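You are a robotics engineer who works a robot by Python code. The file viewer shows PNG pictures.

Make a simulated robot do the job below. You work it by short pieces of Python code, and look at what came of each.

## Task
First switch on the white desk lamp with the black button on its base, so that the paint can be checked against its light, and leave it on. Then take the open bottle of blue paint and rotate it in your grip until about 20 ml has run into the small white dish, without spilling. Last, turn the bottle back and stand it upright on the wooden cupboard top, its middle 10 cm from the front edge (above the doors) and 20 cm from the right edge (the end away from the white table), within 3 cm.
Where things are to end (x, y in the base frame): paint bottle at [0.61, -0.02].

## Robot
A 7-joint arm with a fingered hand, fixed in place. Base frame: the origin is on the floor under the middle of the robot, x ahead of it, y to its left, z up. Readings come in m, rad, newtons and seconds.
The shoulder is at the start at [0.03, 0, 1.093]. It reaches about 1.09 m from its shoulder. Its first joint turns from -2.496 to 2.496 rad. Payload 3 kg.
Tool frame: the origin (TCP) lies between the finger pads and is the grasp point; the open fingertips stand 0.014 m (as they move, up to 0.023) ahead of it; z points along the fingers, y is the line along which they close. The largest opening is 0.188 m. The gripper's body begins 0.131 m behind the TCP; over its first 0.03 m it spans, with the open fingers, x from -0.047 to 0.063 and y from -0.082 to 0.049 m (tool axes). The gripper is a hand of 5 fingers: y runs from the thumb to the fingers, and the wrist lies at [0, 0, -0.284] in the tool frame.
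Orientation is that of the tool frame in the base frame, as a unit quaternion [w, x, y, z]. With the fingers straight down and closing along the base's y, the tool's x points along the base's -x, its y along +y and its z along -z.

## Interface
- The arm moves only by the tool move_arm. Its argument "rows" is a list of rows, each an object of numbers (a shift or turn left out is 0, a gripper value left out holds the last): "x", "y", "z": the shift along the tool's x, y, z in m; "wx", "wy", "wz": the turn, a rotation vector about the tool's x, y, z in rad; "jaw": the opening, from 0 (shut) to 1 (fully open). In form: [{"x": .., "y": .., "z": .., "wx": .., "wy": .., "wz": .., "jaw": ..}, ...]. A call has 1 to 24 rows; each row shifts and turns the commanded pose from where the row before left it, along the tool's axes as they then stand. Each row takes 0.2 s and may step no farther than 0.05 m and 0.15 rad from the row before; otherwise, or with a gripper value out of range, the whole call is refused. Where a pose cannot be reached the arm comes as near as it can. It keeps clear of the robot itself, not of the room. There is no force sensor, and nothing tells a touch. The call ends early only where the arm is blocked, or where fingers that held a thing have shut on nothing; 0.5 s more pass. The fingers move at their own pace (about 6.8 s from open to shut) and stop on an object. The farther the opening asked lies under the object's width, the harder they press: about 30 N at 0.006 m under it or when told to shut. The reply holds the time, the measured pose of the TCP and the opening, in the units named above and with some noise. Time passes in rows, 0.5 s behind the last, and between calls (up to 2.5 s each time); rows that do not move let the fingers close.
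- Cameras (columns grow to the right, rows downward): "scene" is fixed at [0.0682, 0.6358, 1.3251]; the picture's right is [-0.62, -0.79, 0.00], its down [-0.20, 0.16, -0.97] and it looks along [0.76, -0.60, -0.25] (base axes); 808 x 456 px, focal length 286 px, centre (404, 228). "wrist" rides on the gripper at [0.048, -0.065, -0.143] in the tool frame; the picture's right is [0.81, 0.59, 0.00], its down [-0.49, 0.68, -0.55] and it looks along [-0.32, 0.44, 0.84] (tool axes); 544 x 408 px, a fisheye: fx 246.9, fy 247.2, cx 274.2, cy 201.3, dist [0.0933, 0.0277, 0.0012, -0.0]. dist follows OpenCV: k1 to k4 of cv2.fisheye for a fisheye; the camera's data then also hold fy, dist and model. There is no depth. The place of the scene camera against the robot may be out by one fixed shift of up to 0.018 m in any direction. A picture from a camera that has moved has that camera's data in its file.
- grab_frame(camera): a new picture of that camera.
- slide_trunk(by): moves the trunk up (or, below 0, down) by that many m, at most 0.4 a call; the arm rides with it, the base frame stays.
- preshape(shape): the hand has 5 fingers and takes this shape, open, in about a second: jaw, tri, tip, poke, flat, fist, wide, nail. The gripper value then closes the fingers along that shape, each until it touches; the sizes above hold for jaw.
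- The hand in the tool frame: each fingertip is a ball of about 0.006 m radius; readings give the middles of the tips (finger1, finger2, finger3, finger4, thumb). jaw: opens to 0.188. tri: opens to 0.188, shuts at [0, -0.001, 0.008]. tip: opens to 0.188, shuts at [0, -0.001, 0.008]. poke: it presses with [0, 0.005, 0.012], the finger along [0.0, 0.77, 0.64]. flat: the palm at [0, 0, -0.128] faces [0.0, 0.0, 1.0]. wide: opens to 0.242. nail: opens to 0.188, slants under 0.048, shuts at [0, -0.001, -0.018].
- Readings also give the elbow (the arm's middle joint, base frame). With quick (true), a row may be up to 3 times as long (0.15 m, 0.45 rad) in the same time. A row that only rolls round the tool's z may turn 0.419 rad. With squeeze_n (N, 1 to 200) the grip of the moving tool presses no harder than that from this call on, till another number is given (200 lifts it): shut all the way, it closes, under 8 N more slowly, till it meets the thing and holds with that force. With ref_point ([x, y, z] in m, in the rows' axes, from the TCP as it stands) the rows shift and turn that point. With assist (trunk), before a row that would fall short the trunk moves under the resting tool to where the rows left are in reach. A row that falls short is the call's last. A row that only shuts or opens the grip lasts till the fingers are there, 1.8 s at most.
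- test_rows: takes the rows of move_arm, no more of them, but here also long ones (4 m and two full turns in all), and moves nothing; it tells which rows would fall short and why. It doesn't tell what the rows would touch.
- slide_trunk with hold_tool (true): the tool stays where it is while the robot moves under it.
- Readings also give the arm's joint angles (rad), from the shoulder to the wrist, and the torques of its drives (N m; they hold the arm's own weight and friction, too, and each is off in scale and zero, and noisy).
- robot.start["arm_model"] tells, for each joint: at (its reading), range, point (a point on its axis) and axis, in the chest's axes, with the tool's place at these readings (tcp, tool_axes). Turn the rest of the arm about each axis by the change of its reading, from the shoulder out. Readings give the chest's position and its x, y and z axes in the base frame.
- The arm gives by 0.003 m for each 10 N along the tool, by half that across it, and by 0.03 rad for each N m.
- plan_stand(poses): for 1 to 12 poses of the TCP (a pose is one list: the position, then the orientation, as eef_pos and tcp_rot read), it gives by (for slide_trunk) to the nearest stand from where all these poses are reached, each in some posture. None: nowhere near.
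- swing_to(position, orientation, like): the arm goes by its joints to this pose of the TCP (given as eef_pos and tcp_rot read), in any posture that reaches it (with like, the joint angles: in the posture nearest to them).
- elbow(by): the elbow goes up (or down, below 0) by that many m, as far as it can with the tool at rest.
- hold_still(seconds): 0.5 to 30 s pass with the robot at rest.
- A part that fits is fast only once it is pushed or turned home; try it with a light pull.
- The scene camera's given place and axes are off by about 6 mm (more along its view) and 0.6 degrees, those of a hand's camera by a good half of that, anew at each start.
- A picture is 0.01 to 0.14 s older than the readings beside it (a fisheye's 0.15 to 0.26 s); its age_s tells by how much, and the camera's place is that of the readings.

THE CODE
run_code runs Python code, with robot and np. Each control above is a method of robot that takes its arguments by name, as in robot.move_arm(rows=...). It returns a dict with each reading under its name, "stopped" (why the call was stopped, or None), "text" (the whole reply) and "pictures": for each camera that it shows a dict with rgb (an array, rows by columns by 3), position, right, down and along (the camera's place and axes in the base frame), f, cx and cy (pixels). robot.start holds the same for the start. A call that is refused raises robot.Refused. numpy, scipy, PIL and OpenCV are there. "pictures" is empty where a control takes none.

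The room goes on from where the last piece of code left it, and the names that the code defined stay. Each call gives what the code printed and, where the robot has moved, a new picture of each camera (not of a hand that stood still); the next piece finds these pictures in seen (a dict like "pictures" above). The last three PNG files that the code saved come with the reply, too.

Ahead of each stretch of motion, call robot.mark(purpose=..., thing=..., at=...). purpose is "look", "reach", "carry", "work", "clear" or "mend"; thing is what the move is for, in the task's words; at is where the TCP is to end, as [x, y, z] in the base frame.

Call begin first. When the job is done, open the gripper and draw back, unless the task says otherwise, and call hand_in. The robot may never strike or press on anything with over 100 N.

Request:
begin()

```text
The code runs in /workdir/runs/start0.
time: 0.0
eef_pos: [0.4511, -0.1305, 1.0542]
tcp_rot: [0.0, 0.001, 1.0, -0.001]
grip_width: 0.188
shape: jaw
fingertips: [[0.0956, -0.031, 0.008], [0.0587, 0.0807, 0.0082], [-0.0585, 0.0816, 0.0084], [-0.0951, -0.0311, 0.0078], [-0.0008, -0.1, 0.0081]]
joint angles: [0.209, 0.162, 0.099, 0.401, -0.201, 0.351, -1.772]
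joint torques: [1.31, -11.12, 0.58, -1.33, 0.0, 0.13, 0.09]
elbow: [0.2933, -0.0968, 1.4984]
trunk travel left (down, up): [-0.201, 0.289]
chest position: [0.0017, -0.0002, 1.1781]
chest axes: [[1.0, 0.0, 0.0], [0.0, 1.0, 0.0], [0.0, 0.0, 1.0]]
at 0 s; pictures: scene, wrist
```

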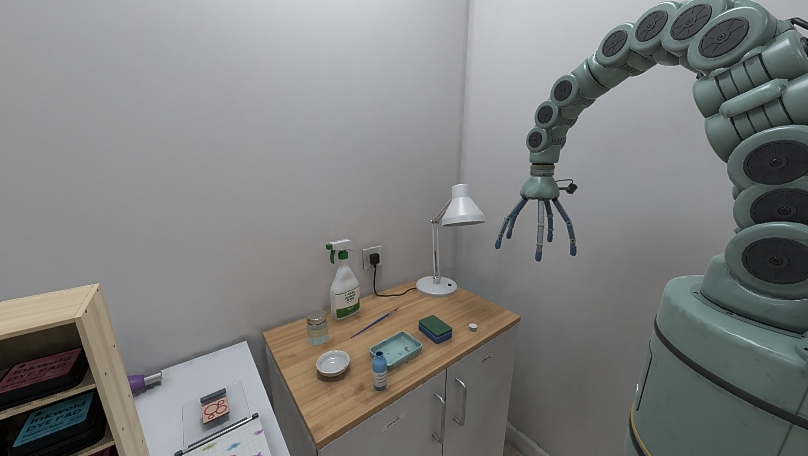

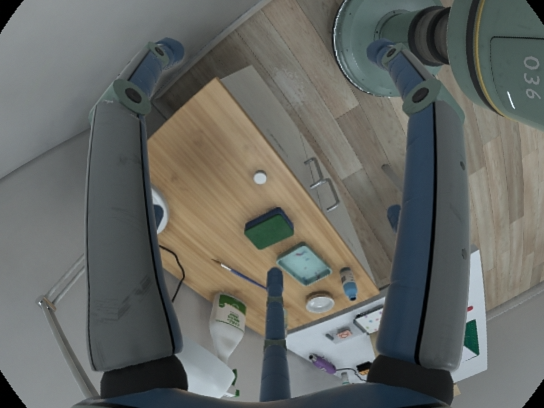

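```python
import numpy as np, cv2
from PIL import Image
st=robot.start
for k,v in st.items():
    if k not in('pictures',): print(k, v)
for c,p in st['pictures'].items():
    print(c,{k:v for k,v in p.items() if k!='rgb'})
def crop(p,box,s,name):
    im=Image.fromarray(np.asarray(p['rgb']).astype(np.uint8)).crop(box)
    im=im.resize((int(im.width*s),int(im.height*s)),Image.BICUBIC); im.save(name)
S0=st['pictures']['scene'];W0=st['pictures']['wrist']
crop(S0,(250,170,540,456),4,'a.png')
crop(W0,(120,60,420,400),3.5,'b.png')
```

```text
stopped None
text time: 0.0
eef_pos: [0.4511, -0.1305, 1.0542]
tcp_rot: [0.0, 0.001, 1.0, -0.001]
grip_width: 0.188
shape: jaw
fingertips: [[0.0956, -0.031, 0.008], [0.0587, 0.0807, 0.0082], [-0.0585, 0.0816, 0.0084], [-0.0951, -0.0311, 0.0078], [-0.0008, -0.1, 0.0081]]
joint angles: [0.209, 0.162, 0.099, 0.401, -0.201, 0.351, -1.772]
joint torques: [1.31, -11.12, 0.58, -1.33, 0.0, 0.13, 0.09]
elbow: [0.2933, -0.0968, 1.4984]
trunk travel left (down, up): [-0.201, 0.289]
chest position: [0.0017, -0.0002, 1.1781]
chest axes: [[1.0, 0.0, 0.0], [0.0, 1.0, 0.0], [0.0, 0.0, 1.0]]
time 0.0
eef_pos [0.4511, -0.1305, 1.0542]
tcp_rot [0.0, 0.001, 1.0, -0.001]
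grip_width 0.188
shape jaw
fingertips [[0.0956, -0.031, 0.008], [0.0587, 0.0807, 0.0082], [-0.0585, 0.0816, 0.0084], [-0.0951, -0.0311, 0.0078], [-0.0008, -0.1, 0.0081]]
joint angles [0.209, 0.162, 0.099, 0.401, -0.201, 0.351, -1.772]
joint torques [1.31, -11.12, 0.58, -1.33, 0.0, 0.13, 0.09]
elbow [0.2933, -0.0968, 1.4984]
trunk travel left (down, up) [-0.201, 0.289]
chest position [0.0017, -0.0002, 1.1781]
chest axes [[1.0, 0.0, 0.0], [0.0, 1.0, 0.0], [0.0, 0.0, 1.0]]
arm_model {'at': [0.20857, 0.16301, 0.09879, 0.40055, -0.20106, 0.35046, -1.77151], 'range': [[-2.46091, 2.46091], [-0.41888, 0.64577], [-0.62832, 0.62832], [-0.29671, 0.64577], [-2.86234, 2.86234], [-0.68068, 0.68068], [-3.00197, 3.00197]], 'point': [[0.03, 0.0, -0.085], [0.0586, -0.0061, 0.1172], [0.1129, -0.0237, 0.224], [0.2938, -0.0981, 0.3221], [0.3453, -0.1086, 0.292], [0.4519, -0.1304, 0.1607], [0.4518, -0.1304, 0.1007]], 'axis': [[0.0, 0.0, -1.0], [0.6212, 2.935, 0.0], [1.7273, -0.3656, -0.9395], [1.1727, 3.761, 0.6925], [0.8503, -0.1737, -0.4968], [0.6, 2.9394, -0.0007], [-0.0004, -0.0001, -1.0]], 'slides': [False, False, False, False, False, False, False], 'tcp': [0.4517, -0.1305, -0.1231], 'tool_axes': [[-1.0, 0.0007, 0.0004], [0.0007, 1.0, -0.0001], [-0.0004, -0.0001, -1.0]]}
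scene {'position': array([0.0682, 0.6358, 1.3251]), 'right': array([-0.6154, -0.7882,  0.    ]), 'down': array([-0.2008,  0.1568, -0.967 ]), 'along': array([ 0.7622, -0.5951, -0.2548]), 'f': 285.5, 'cx': 404.0, 'cy': 228.0, 'age_s': 0.115}
wrist {'position': array([ 0.4052, -0.1952,  1.1975]), 'right': array([-8.087e-01,  5.881e-01,  6.000e-04]), 'down': array([0.4933, 0.6778, 0.5453]), 'along': array([ 0.3202,  0.4413, -0.8383]), 'f': 246.9, 'cx': 274.2, 'cy': 201.3, 'fy': 247.2, 'dist': array([ 0.0933,  0.0277,  0.0012, -0.    ]), 'model': 'fisheye', 'age_s': 0.197}
at 0 s; pictures: a.png, b.png
```

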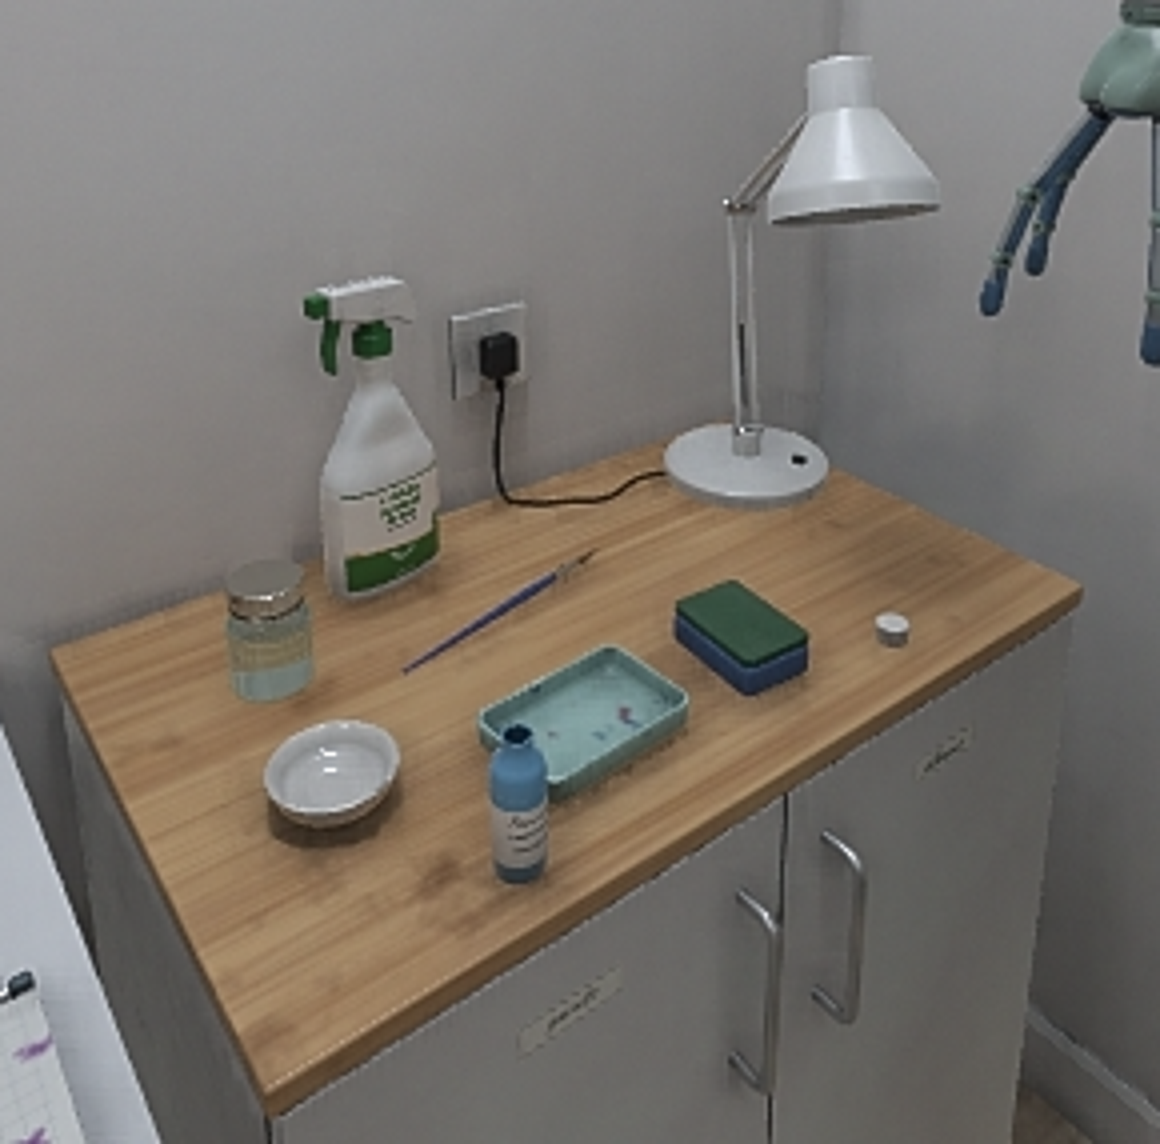

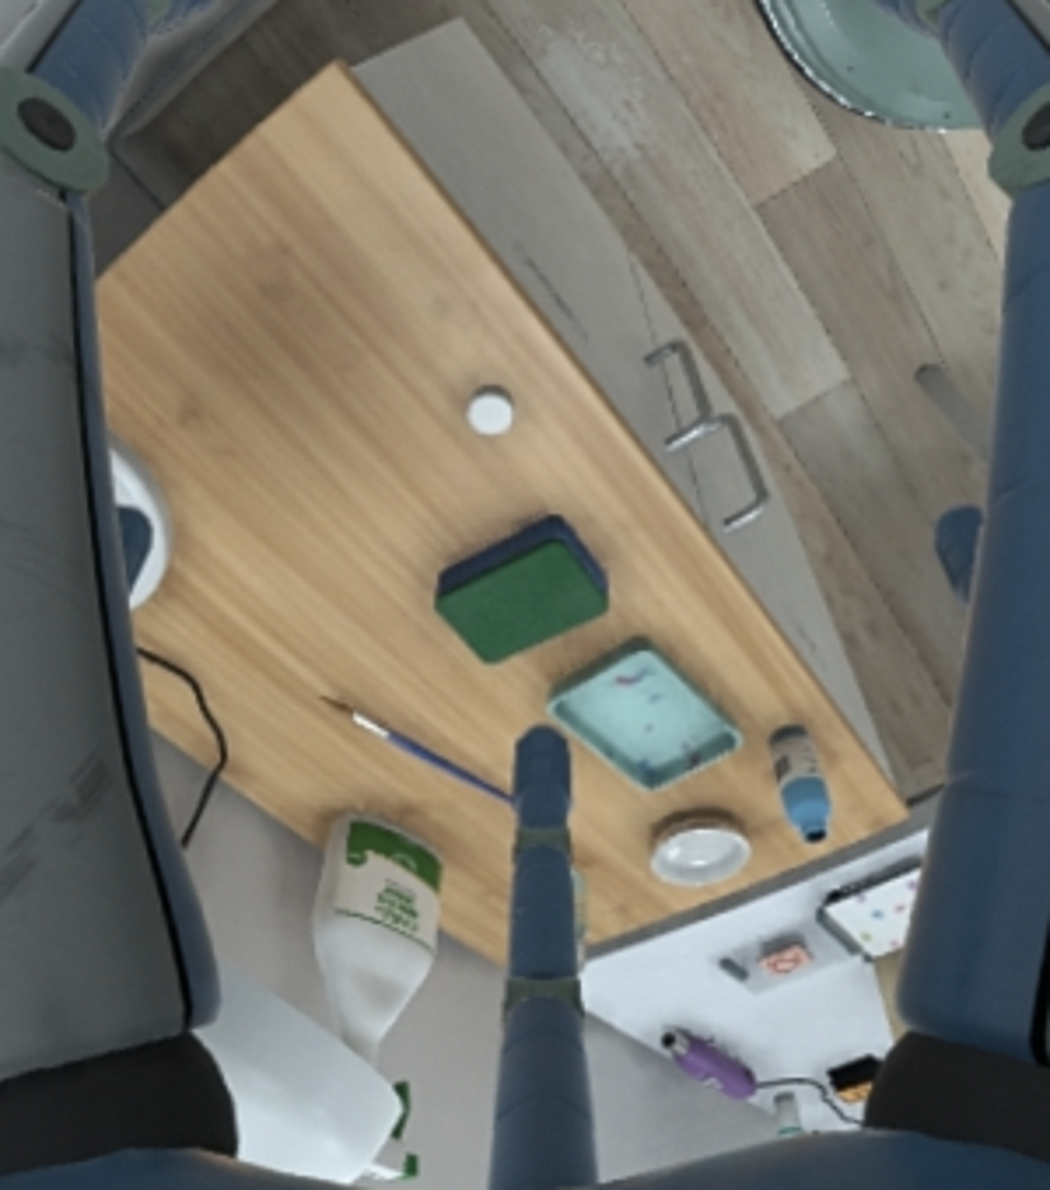

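```python
from scipy.spatial.transform import Rotation as Rot
def ray(p,u,v):
    if p.get('model')=='fisheye':
        K=np.array([[p['f'],0,p['cx']],[0,p['fy'],p['cy']],[0,0,1.]])
        xd=(u-p['cx'])/p['f']; yd=(v-p['cy'])/p['fy']; rd=np.hypot(xd,yd); k=p['dist']
        th=rd
        for i in range(30):
            f=th*(1+k[0]*th**2+k[1]*th**4+k[2]*th**6+k[3]*th**8)-rd
            df=1+3*k[0]*th**2+5*k[1]*th**4+7*k[2]*th**6+9*k[3]*th**8
            th-=f/df
        d=np.array([np.sin(th)*xd/max(rd,1e-9),np.sin(th)*yd/max(rd,1e-9),np.cos(th)])
    else:
        d=np.array([(u-p['cx'])/p['f'],(v-p['cy'])/p['f'],1.])
    w=d[0]*np.array(p['right'])+d[1]*np.array(p['down'])+d[2]*np.array(p['along'])
    return np.array(p['position'],float),w/np.linalg.norm(w)
def proj(p,X):
    d=np.array(X,float)-p['position']
    c=np.array([d@p['right'],d@p['down'],d@p['along']])
    if p.get('model')=='fisheye':
        r=np.hypot(c[0],c[1]); th=np.arctan2(r,c[2]);k=p['dist']
        rd=th*(1+k[0]*th**2+k[1]*th**4+k[2]*th**6+k[3]*th**8)
        return np.array([p['cx']+p['f']*rd*c[0]/r,p['cy']+p['fy']*rd*c[1]/r])
    return np.array([p['cx']+p['f']*c[0]/c[2],p['cy']+p['f']*c[1]/c[2]])
def tri(*obs):
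    A=np.zeros((3,3));b=np.zeros(3);rs=[]
    for p,uv in obs:
        o,d=ray(p,*uv);M=np.eye(3)-np.outer(d,d);A+=M;b+=M@o;rs.append((o,M))
    X=np.linalg.solve(A,b)
    return X.round(4),[round(float(np.linalg.norm(M@(X-o))),4) for o,M in rs]
def onz(p,uv,z):
    o,d=ray(p,*uv);return (o+d*(z-o[2])/d[2]).round(4)
sa=lambda x,y:(250+x/4-0.5,170+y/4-0.5)
wb=lambda x,y:(120+x/3.5-0.5,60+y/3.5-0.5)
pts={'FRcorner':((1082,586),(338,60)),'FLcorner':((272,1098),(908,815)),'cap':((892,622),(490,412)),'mouth':((517,735),(815,834)),'dish':((332,768),(700,854)),'brushtip':((597,549),(320,697)),'sp1':((732,580),(490,663)),'sp2':((808,634),(555,540))}
for k,(a,b) in pts.items(): print(k,tri((S0,sa(*a)),(W0,wb(*b))))
crop(S0,(400,170,500,310),8,'a.png')
crop(S0,(300,330,420,410),9,'b.png')
```

```text
FRcorner (array([ 0.5062, -0.2212,  0.7789]), [0.0064, 0.0064])
FLcorner (array([0.5139, 0.4995, 0.7625]), [0.007, 0.007])
cap (array([ 0.5607, -0.0352,  0.7881]), [0.0084, 0.0084])
mouth (array([0.5543, 0.3246, 0.8595]), [0.0095, 0.0095])
dish (array([0.6735, 0.392 , 0.7908]), [0.0108, 0.0108])
brushtip (array([0.8053, 0.0772, 0.7773]), [0.0103, 0.0103])
sp1 (array([0.6395, 0.0743, 0.8329]), [0.0025, 0.0025])
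sp2 (array([0.5764, 0.0464, 0.8018]), [0.0087, 0.0087])
at 0 s; pictures: a.png, b.png
```

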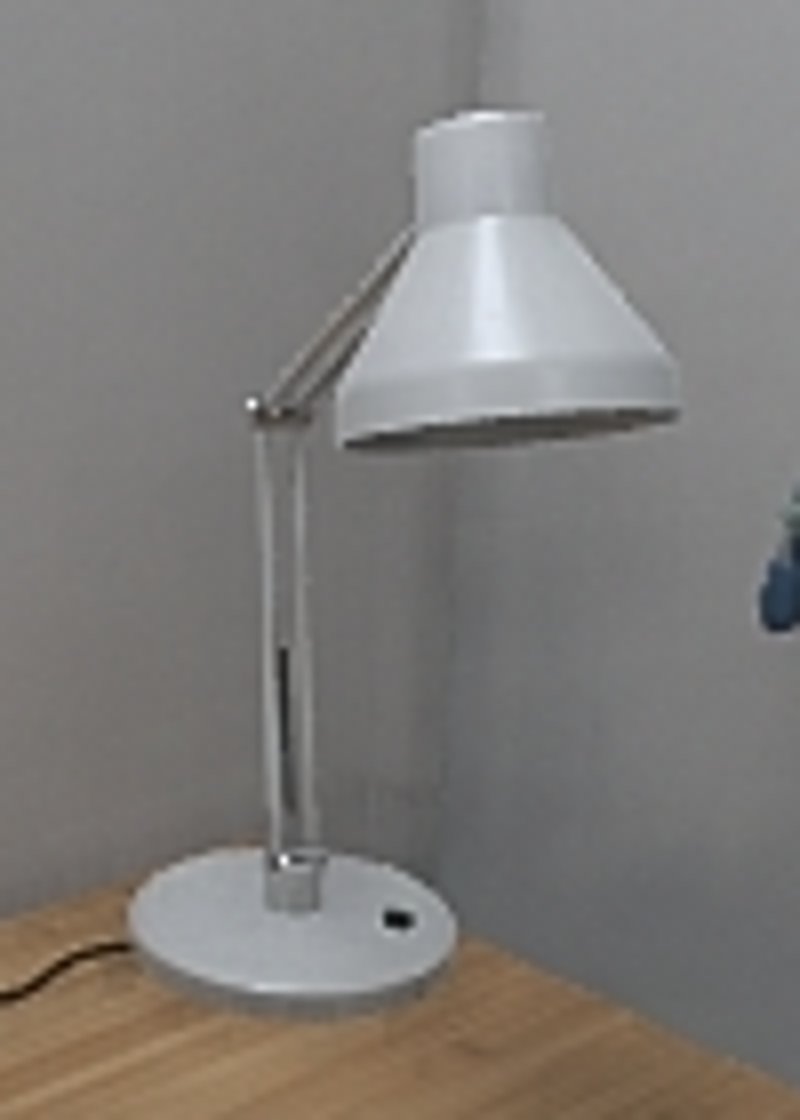

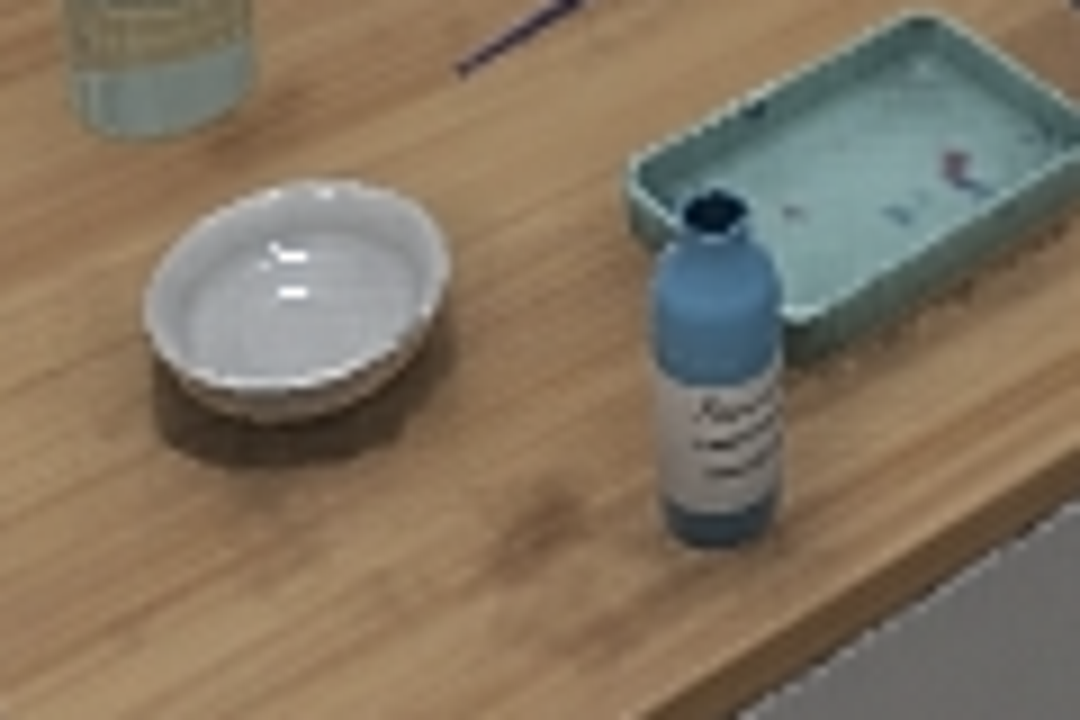

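```python
from PIL import ImageDraw
def Rq(q): return Rot.from_quat([q[1],q[2],q[3],q[0]]).as_matrix()
def qR(R):
    q=Rot.from_matrix(R).as_quat(); return [float(q[3]),float(q[0]),float(q[1]),float(q[2])]
def tips(r): return np.array(r['eef_pos'])+np.array(r['fingertips'])@Rq(r['tcp_rot']).T
def avg(cam,n=8):
    fr=[robot.grab_frame(camera=cam) for i in range(n)]
    ps=[f['pictures'][cam] for f in fr]
    p=dict(ps[-1]); p['rgb']=np.mean([q['rgb'].astype(float) for q in ps],0)
    for k in('position','right','down','along'): p[k]=np.mean([q[k] for q in ps],0)
    p['r']={k:v for k,v in fr[-1].items() if k!='pictures'}
    return p
def cropm(p,box,s,name,marks=(),lines=(),gain=1):
    im=Image.fromarray(np.clip(np.asarray(p['rgb'])*gain,0,255).astype(np.uint8)).crop(box)
    im=im.resize((int(im.width*s),int(im.height*s)),Image.BICUBIC);d=ImageDraw.Draw(im)
    T=lambda X:tuple((proj(p,X)+0.5-np.array(box[:2]))*s)
    for X in marks:
        u,v=T(X); d.line([u-5,v,u+5,v],fill='red');d.line([u,v-5,u,v+5],fill='red')
    for L in lines: d.line([T(X) for X in L],fill='yellow')
    im.save(name)
S0a=avg('scene');W0a=avg('wrist')
print(S0a['r']['text'])
cropm(S0a,(480,150,600,280),8,'a.png',tips(st))
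cropm(W0a,(0,0,544,408),2.2,'b.png',tips(st))
print([proj(S0,t) for t in tips(st)])
```

```text
taken
[array([572.65451312, 260.48501941]), array([537.92000335, 266.29641086]), array([497.86328737, 253.98035908]), array([508.9678451 , 243.18844879]), array([549.14791662, 246.4361833 ])]
at 0 s; pictures: a.png, b.png
```

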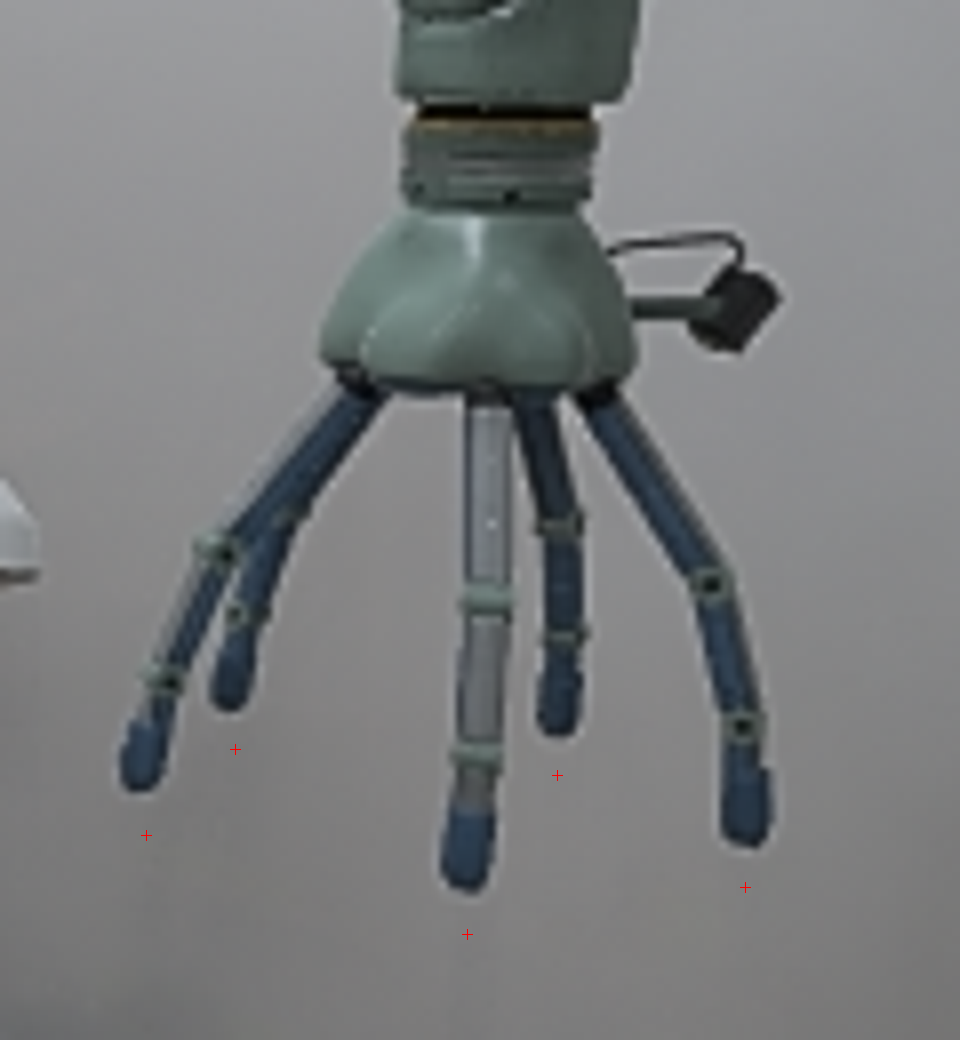

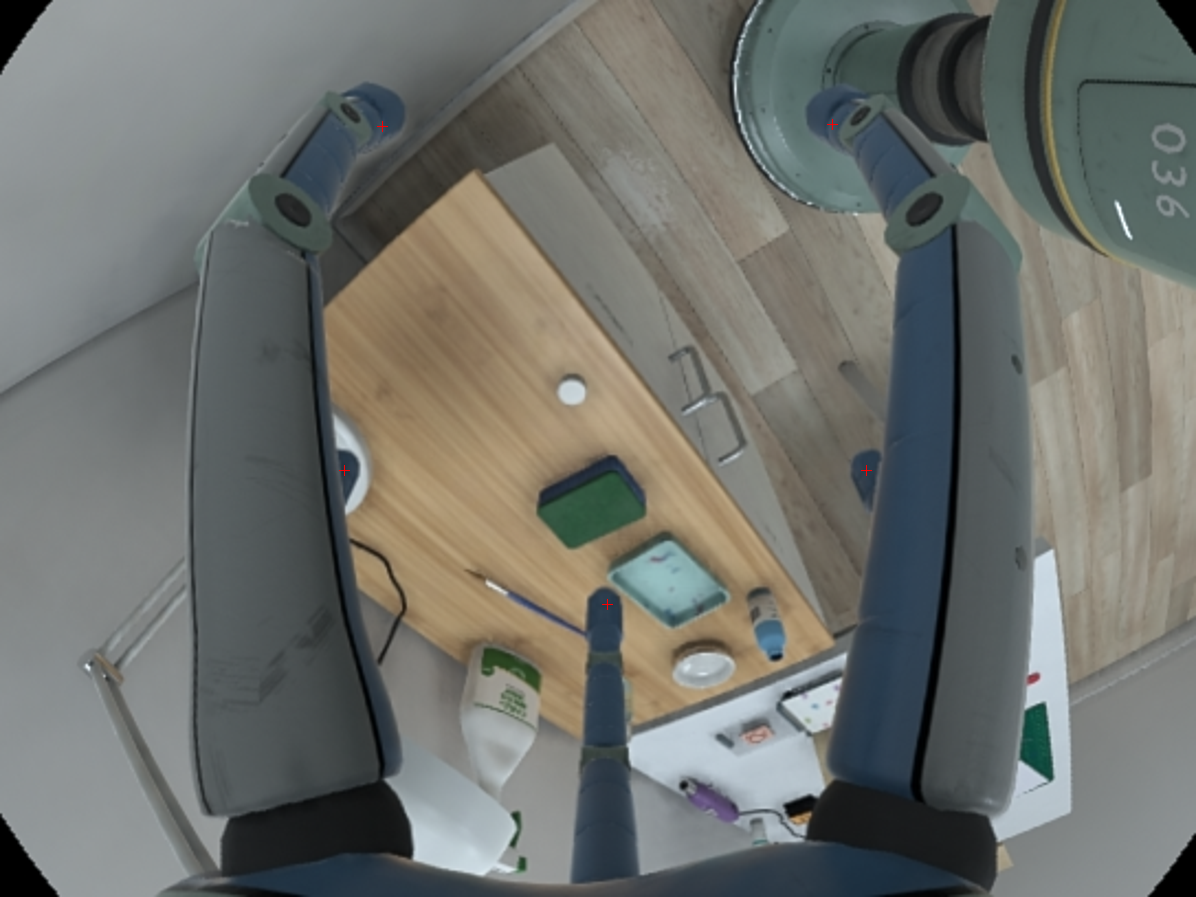

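```python
def grid(p,box,s,name,step=10,marks=(),lines=(),gain=1):
    cropm(p,box,s,name,marks,lines,gain); im=Image.open(name); d=ImageDraw.Draw(im)
    for u in range((box[0]//step+1)*step,box[2],step):
        x=(u+0.5-box[0])*s; d.line([x,0,x,8],fill='yellow'); d.text((x+2,8),str(u),fill='yellow')
    for v in range((box[1]//step+1)*step,box[3],step):
        y=(v+0.5-box[1])*s; d.line([0,y,8,y],fill='yellow'); d.text((10,y-4),str(v),fill='yellow')
    im.save(name)
cropm(S0a,(250,260,400,456),6,'a.png',gain=1.3)
cropm(S0a,(360,260,530,410),7,'b.png',gain=1.3)
cropm(W0a,(200,150,390,350),6,'c.png')
```

```text
at 0 s; pictures: a.png, b.png, c.png
```

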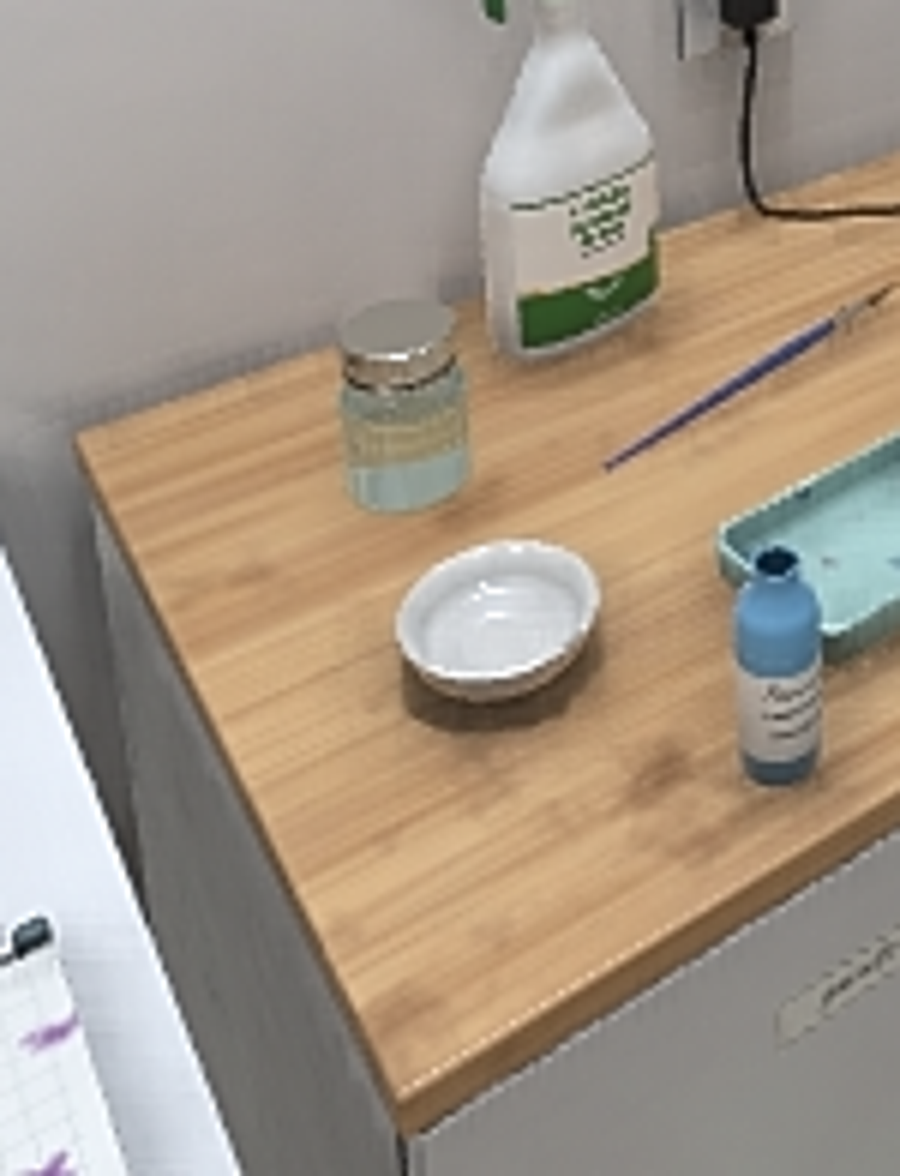

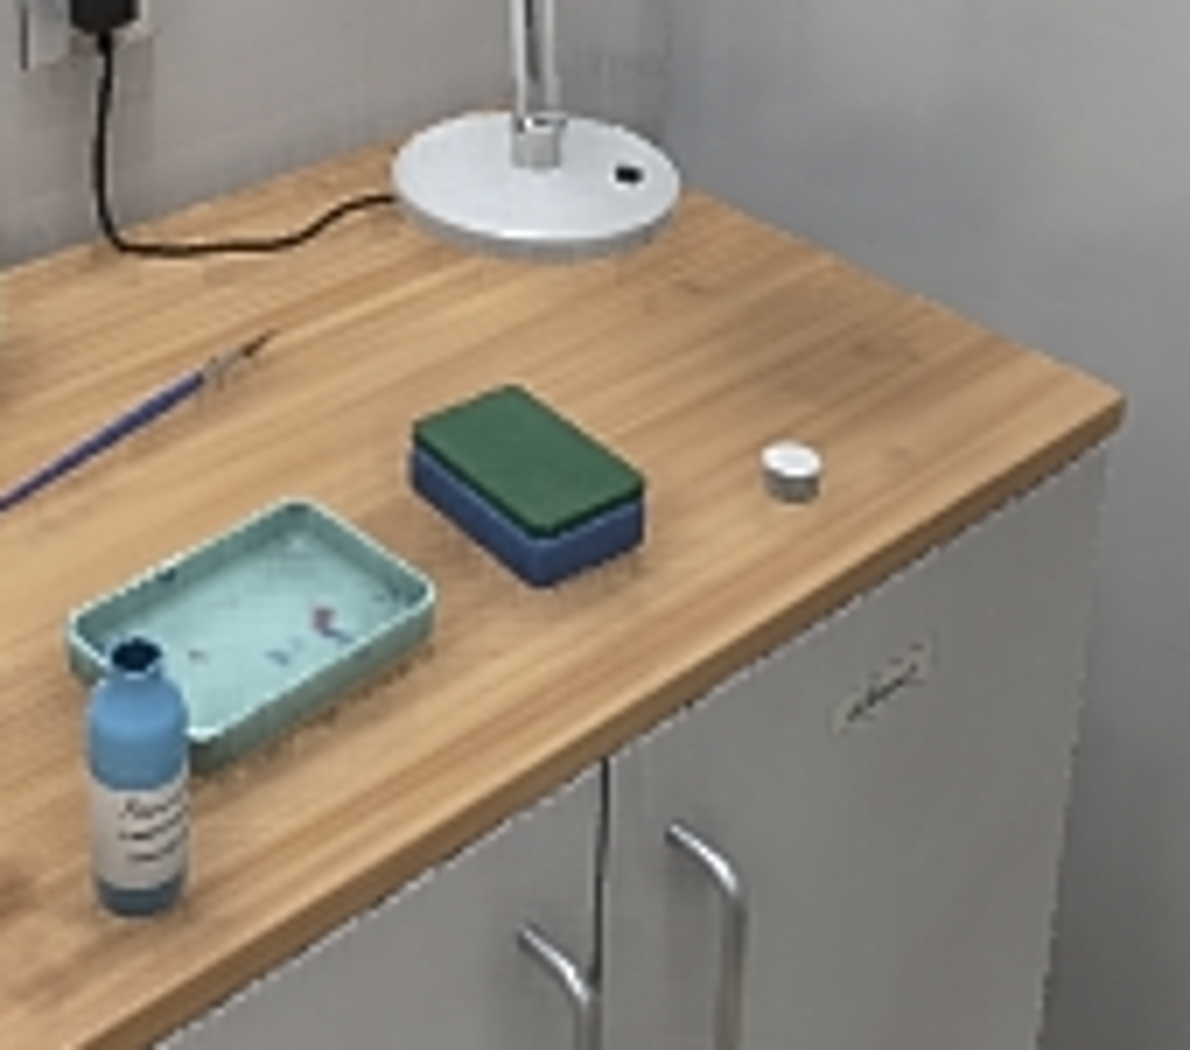

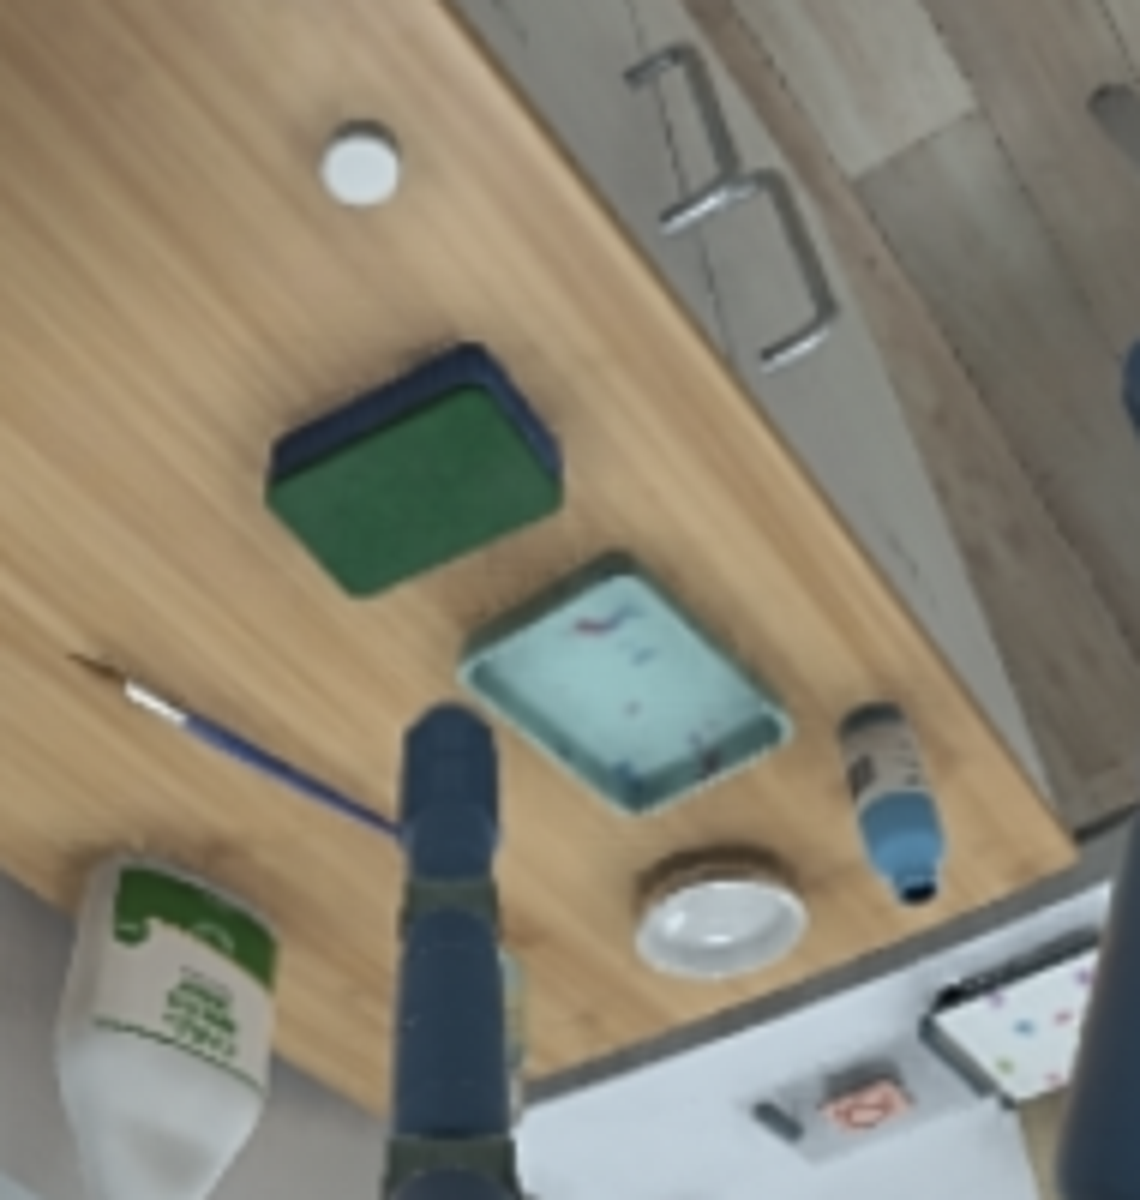

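```python
from scipy.optimize import least_squares
def C(box,s): return lambda x,y:(box[0]+x/s-0.5,box[1]+y/s-0.5)
A=C((250,260),6);B=C((360,260),7);Wc=C((200,150),6);F=C((480,150),8);Wf=C((0,0),2.2)
def corr(p,x):
    q=dict(p);M=np.array([p['right'],p['down'],p['along']]).T
    U,_,Vt=np.linalg.svd(M);M=U@Vt
    e=x[6:12] if p.get('model')=='fisheye' else x[0:6]
    q['position']=p['position']+M@e[:3]; M2=M@Rot.from_rotvec(e[3:]).as_matrix()
    q['right'],q['down'],q['along']=M2.T
    return q
obs={ 'FR':[(S0a,B(1127,397)),(W0a,wb(338,59))],
 'FL':[(S0a,A(400,1099)),(W0a,Wc(1078,858))],
 'BL':[(S0a,A(75,436))],
 'cap':[(S0a,B(792,459)),(W0a,Wc(360,171))],
 'mouth':[(S0a,A(776,561)),(W0a,Wc(917,889))],
 'dish':[(S0a,A(498,611)),(W0a,Wc(721,925))],
 'btip':[(S0a,B(277,331)),(W0a,Wc(66,654))],
 'bfer':[(S0a,B(203,379)),(W0a,Wc(186,719))],
 'red':[(S0a,B(322,619)),(W0a,Wc(591,626))],
 'dot':[(S0a,B(197,655)),(W0a,Wc(632,708))],
 'blu':[(S0a,B(283,657)),(W0a,Wc(643,656))],
 'sp1':[(S0a,B(513,385)),(W0a,Wc(268,494))],
 'sp2':[(S0a,B(642,480)),(W0a,Wc(474,390))],
 'sp3':[(S0a,B(543,528)),(W0a,Wc(562,503))],
 'sp4':[(S0a,B(415,427)),(W0a,Wc(358,598))],
 'h1':[(S0a,B(672,830)),(W0a,Wc(664,226))],
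 'h2':[(S0a,B(523,934)),(W0a,Wc(762,362))],
}
T0=tips(st)
known=[(S0a,F(746,826),T0[0]),(S0a,F(467,870),T0[1]),(S0a,F(141,773),T0[2]),(S0a,F(231,694),T0[3]),(S0a,F(558,720),T0[4])]
ontop={'FR':0,'FL':0,'BL':0}
def BA(verbose=True):
    names=list(obs)
    X0=[tri(*obs[n])[0] if len(obs[n])>1 else onz(*obs[n][0],0.77) for n in names]
    def res(x):
        P=dict(zip(names,x[13:].reshape(-1,3)));zt=x[12]
        r=list(x[0:3]/0.010)+list(x[3:6]/0.008)+list(x[6:9]/0.003)+list(x[9:12]/0.005)
        cache={}
        def cc(p):
            if id(p) not in cache: cache[id(p)]=corr(p,x)
            return cache[id(p)]
        for n in names:
            for p,uv in obs[n]: r+=list((proj(cc(p),P[n])-uv)/0.6)
        for p,uv,X in known: r+=list((proj(cc(p),X)-uv)/(0.5 if p.get('model')!='fisheye' else 2))
        for n,h in ontop.items(): r.append((P[n][2]-zt-h)/0.001)
        r+=extra(P,zt)
        return np.array(r)
    s=least_squares(res,np.r_[np.zeros(12),0.77,np.ravel(X0)],x_scale=0.01,loss='soft_l1')
    x=s.x;P=dict(zip(names,x[13:].reshape(-1,3)))
    cov=np.linalg.inv(s.jac.T@s.jac);sd=np.sqrt(np.diag(cov))
    if verbose:
        print('cam',x[:12].round(4),'ztop',x[12].round(4),sd[12].round(4),'cost',s.cost)
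        for i,n in enumerate(names): print(n,P[n].round(4),sd[13+3*i:16+3*i].round(4),[ (proj(corr(p,x),P[n])-uv).round(1).tolist() for p,uv in obs[n]])
        print([(proj(corr(p,x),X)-uv).round(1).tolist() for p,uv,X in known])
    return x[:12],x[12],P
extra=lambda P,zt:[((P['BL']-P['FL'])@(P['FR']-P['FL']))/0.7/0.001]
cx,ZT,P=BA()
Sc=corr(S0a,cx)
for h in (0.015,0.02,0.025): print(h,'button',onz(Sc,B(628,174),ZT+h+0.002),'basecentre',onz(Sc,B(536,176),ZT+h),onz(Sc,B(393,176),ZT+h),onz(Sc,B(680,180),ZT+h))
```

```text
cam [ 0.002   0.0211  0.0072 -0.0019  0.0019 -0.0025 -0.001   0.0012  0.0016
 -0.001   0.0005 -0.0002] ztop 0.7572 0.0041 cost 4.035466624359734
FR [ 0.507  -0.2237  0.7572] [0.0029 0.0041 0.0041] [[0.3, 0.0], [-0.1, 0.2]]
FL [0.5099 0.5022 0.7573] [0.0041 0.0049 0.0041] [[-0.1, 0.1], [0.1, -0.0]]
BL [0.9555 0.5007 0.7572] [0.0103 0.0053 0.0042] [[0.2, -0.1]]
cap [ 0.5606 -0.0308  0.7731] [0.0031 0.0033 0.0037] [[-0.0, -0.0], [0.0, -0.0]]
mouth [0.5506 0.3282 0.8504] [0.0036 0.0039 0.0033] [[0.1, 0.1], [-0.1, 0.1]]
dish [0.669  0.3939 0.7828] [0.0047 0.0044 0.0041] [[0.1, 0.2], [-0.1, 0.2]]
btip [0.8044 0.0783 0.7652] [0.0052 0.0037 0.0044] [[-0.1, -0.2], [0.1, -0.2]]
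bfer [0.7876 0.1364 0.7672] [0.005  0.0037 0.0042] [[-0.1, -0.2], [0.1, -0.2]]
red [0.6172 0.1961 0.7614] [0.0038 0.0036 0.0039] [[-0.0, -0.0], [0.0, -0.0]]
dot [0.63   0.2493 0.762 ] [0.004  0.0037 0.0039] [[0.0, 0.0], [-0.0, 0.0]]
blu [0.6084 0.2233 0.7624] [0.0038 0.0037 0.0039] [[-0.1, -0.1], [0.1, -0.1]]
sp1 [0.6619 0.0464 0.7897] [0.0038 0.0034 0.0038] [[0.2, 0.2], [-0.1, 0.2]]
sp2 [0.5753 0.0526 0.7886] [0.0032 0.0032 0.0035] [[0.1, 0.1], [-0.1, 0.1]]
sp3 [0.5777 0.1112 0.7899] [0.0033 0.0033 0.0036] [[-0.2, -0.2], [0.1, -0.2]]
sp4 [0.666  0.105  0.7902] [0.0039 0.0034 0.0038] [[-0.2, -0.2], [0.1, -0.2]]
h1 [0.5107 0.0974 0.6791] [0.0032 0.0034 0.0044] [[0.1, 0.0], [-0.0, 0.1]]
h2 [0.5113 0.181  0.6779] [0.0034 0.0036 0.0045] [[0.0, 0.0], [-0.0, 0.0]]
[[-0.1, -0.1], [-0.2, -0.2], [0.2, 0.3], [0.2, 0.1], [-0.3, -0.0]]
0.015 button [ 0.8049 -0.1832  0.7742] basecentre [ 0.8392 -0.1411  0.7722] [ 0.8911 -0.074   0.7722] [ 0.7834 -0.2047  0.7722]
0.02 button [ 0.7979 -0.1754  0.7792] basecentre [ 0.832  -0.1338  0.7772] [ 0.8833 -0.0674  0.7772] [ 0.7767 -0.1968  0.7772]
0.025 button [ 0.791  -0.1677  0.7842] basecentre [ 0.8247 -0.1265  0.7822] [ 0.8756 -0.0607  0.7822] [ 0.7699 -0.1889  0.7822]
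at 0 s; pictures: none, as the robot has not moved
```

```python
Wc0=corr(W0a,cx);L=C((400,170),8)
print('elbow',tri((Sc,L(280,412)),(Wc0,Wf(103,667))))
o,d=ray(Sc,*L(510,425));o,d1=ray(Sc,*L(338,440));o,d2=ray(Sc,*L(681,412));ang=np.arccos(d1@d2)
o,dt=ray(Sc,*L(480,118))
for t in (0.85,0.9,0.95,1.0,1.05): print(t,(o+d*t).round(3),'diam',round(t*ang,3),(o+dt*t).round(3),proj(Wc0,o+d*t)*2.2)
def circ(c,r,n=40,ax=(0,0,1)):
    ax=np.array(ax,float);ax/=np.linalg.norm(ax);a=np.cross(ax,[1,0.1,0.03]);a/=np.linalg.norm(a);b=np.cross(ax,a)
    return [np.array(c)+r*(np.cos(t)*a+np.sin(t)*b) for t in np.linspace(0,2*np.pi,n)]
cropm(Wc0,(0,200,300,408),4,'a.png',lines=[circ(o+d*t,t*ang/2) for t in (0.85,0.9,0.95)])
# walls: skirting/floor
print('floor line right wall',[onz(Wc0,Wf(*u),0) for u in [(590,8),(500,72),(345,215)]],onz(Sc,sa(1030,1090),0))
print('corner ray',[ (ray(Sc,461,150)[0]+t*ray(Sc,461,150)[1]).round(3) for t in (1.3,1.4,1.5,1.6)])
print('jar',onz(Sc,A(408,480),ZT),'spray',onz(Sc,A(575,320),ZT),'bottle base',onz(Sc,A(781,757),ZT))
print('tray',[onz(Sc,B(*u),ZT+0.022) for u in [(68,630),(295,500),(435,592),(205,742)]])
cropm(Sc,(300,330,420,410),9,'b.png',lines=[circ(P['dish'],0.045),circ(P['mouth'],0.009),circ([*P['mouth'][:2],ZT],0.017)],gain=1.3)
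```

```text
elbow (array([ 0.8829, -0.1639,  1.0303]), [0.0016, 0.0016])
0.85 [ 5.980e-01 -1.000e-03  1.105e+00] diam 0.123 [ 0.623 -0.005  1.214] [514.99397716 818.38012566]
0.9 [ 0.629 -0.039  1.093] diam 0.13 [ 0.655 -0.042  1.209] [416.20456933 778.76157309]
0.95 [ 0.66  -0.076  1.082] diam 0.137 [ 0.688 -0.08   1.203] [324.13129336 735.89238739]
1.0 [ 0.691 -0.113  1.07 ] diam 0.144 [ 0.721 -0.117  1.198] [241.47550193 692.22987508]
1.05 [ 0.723 -0.151  1.058] diam 0.151 [ 0.753 -0.155  1.193] [169.1813806  649.81833802]
floor line right wall [array([ 0.3026, -0.3829,  0.    ]), array([ 0.516 , -0.3937,  0.    ]), array([ 0.9746, -0.3943,  0.    ])] [ 0.5808 -0.3818  0.    ]
corner ray [array([ 0.922, -0.347,  1.313]), array([ 0.988, -0.423,  1.314]), array([ 1.053, -0.498,  1.314]), array([ 1.119, -0.573,  1.315])]
jar [0.8139 0.3782 0.7572] spray [0.8968 0.2442 0.7572] bottle base [0.5517 0.3275 0.7572]
tray [array([0.6551, 0.2932, 0.7792]), array([0.6673, 0.1715, 0.7792]), array([0.5841, 0.1643, 0.7792]), array([0.5723, 0.2858, 0.7792])]
at 0 s; pictures: a.png, b.png
```

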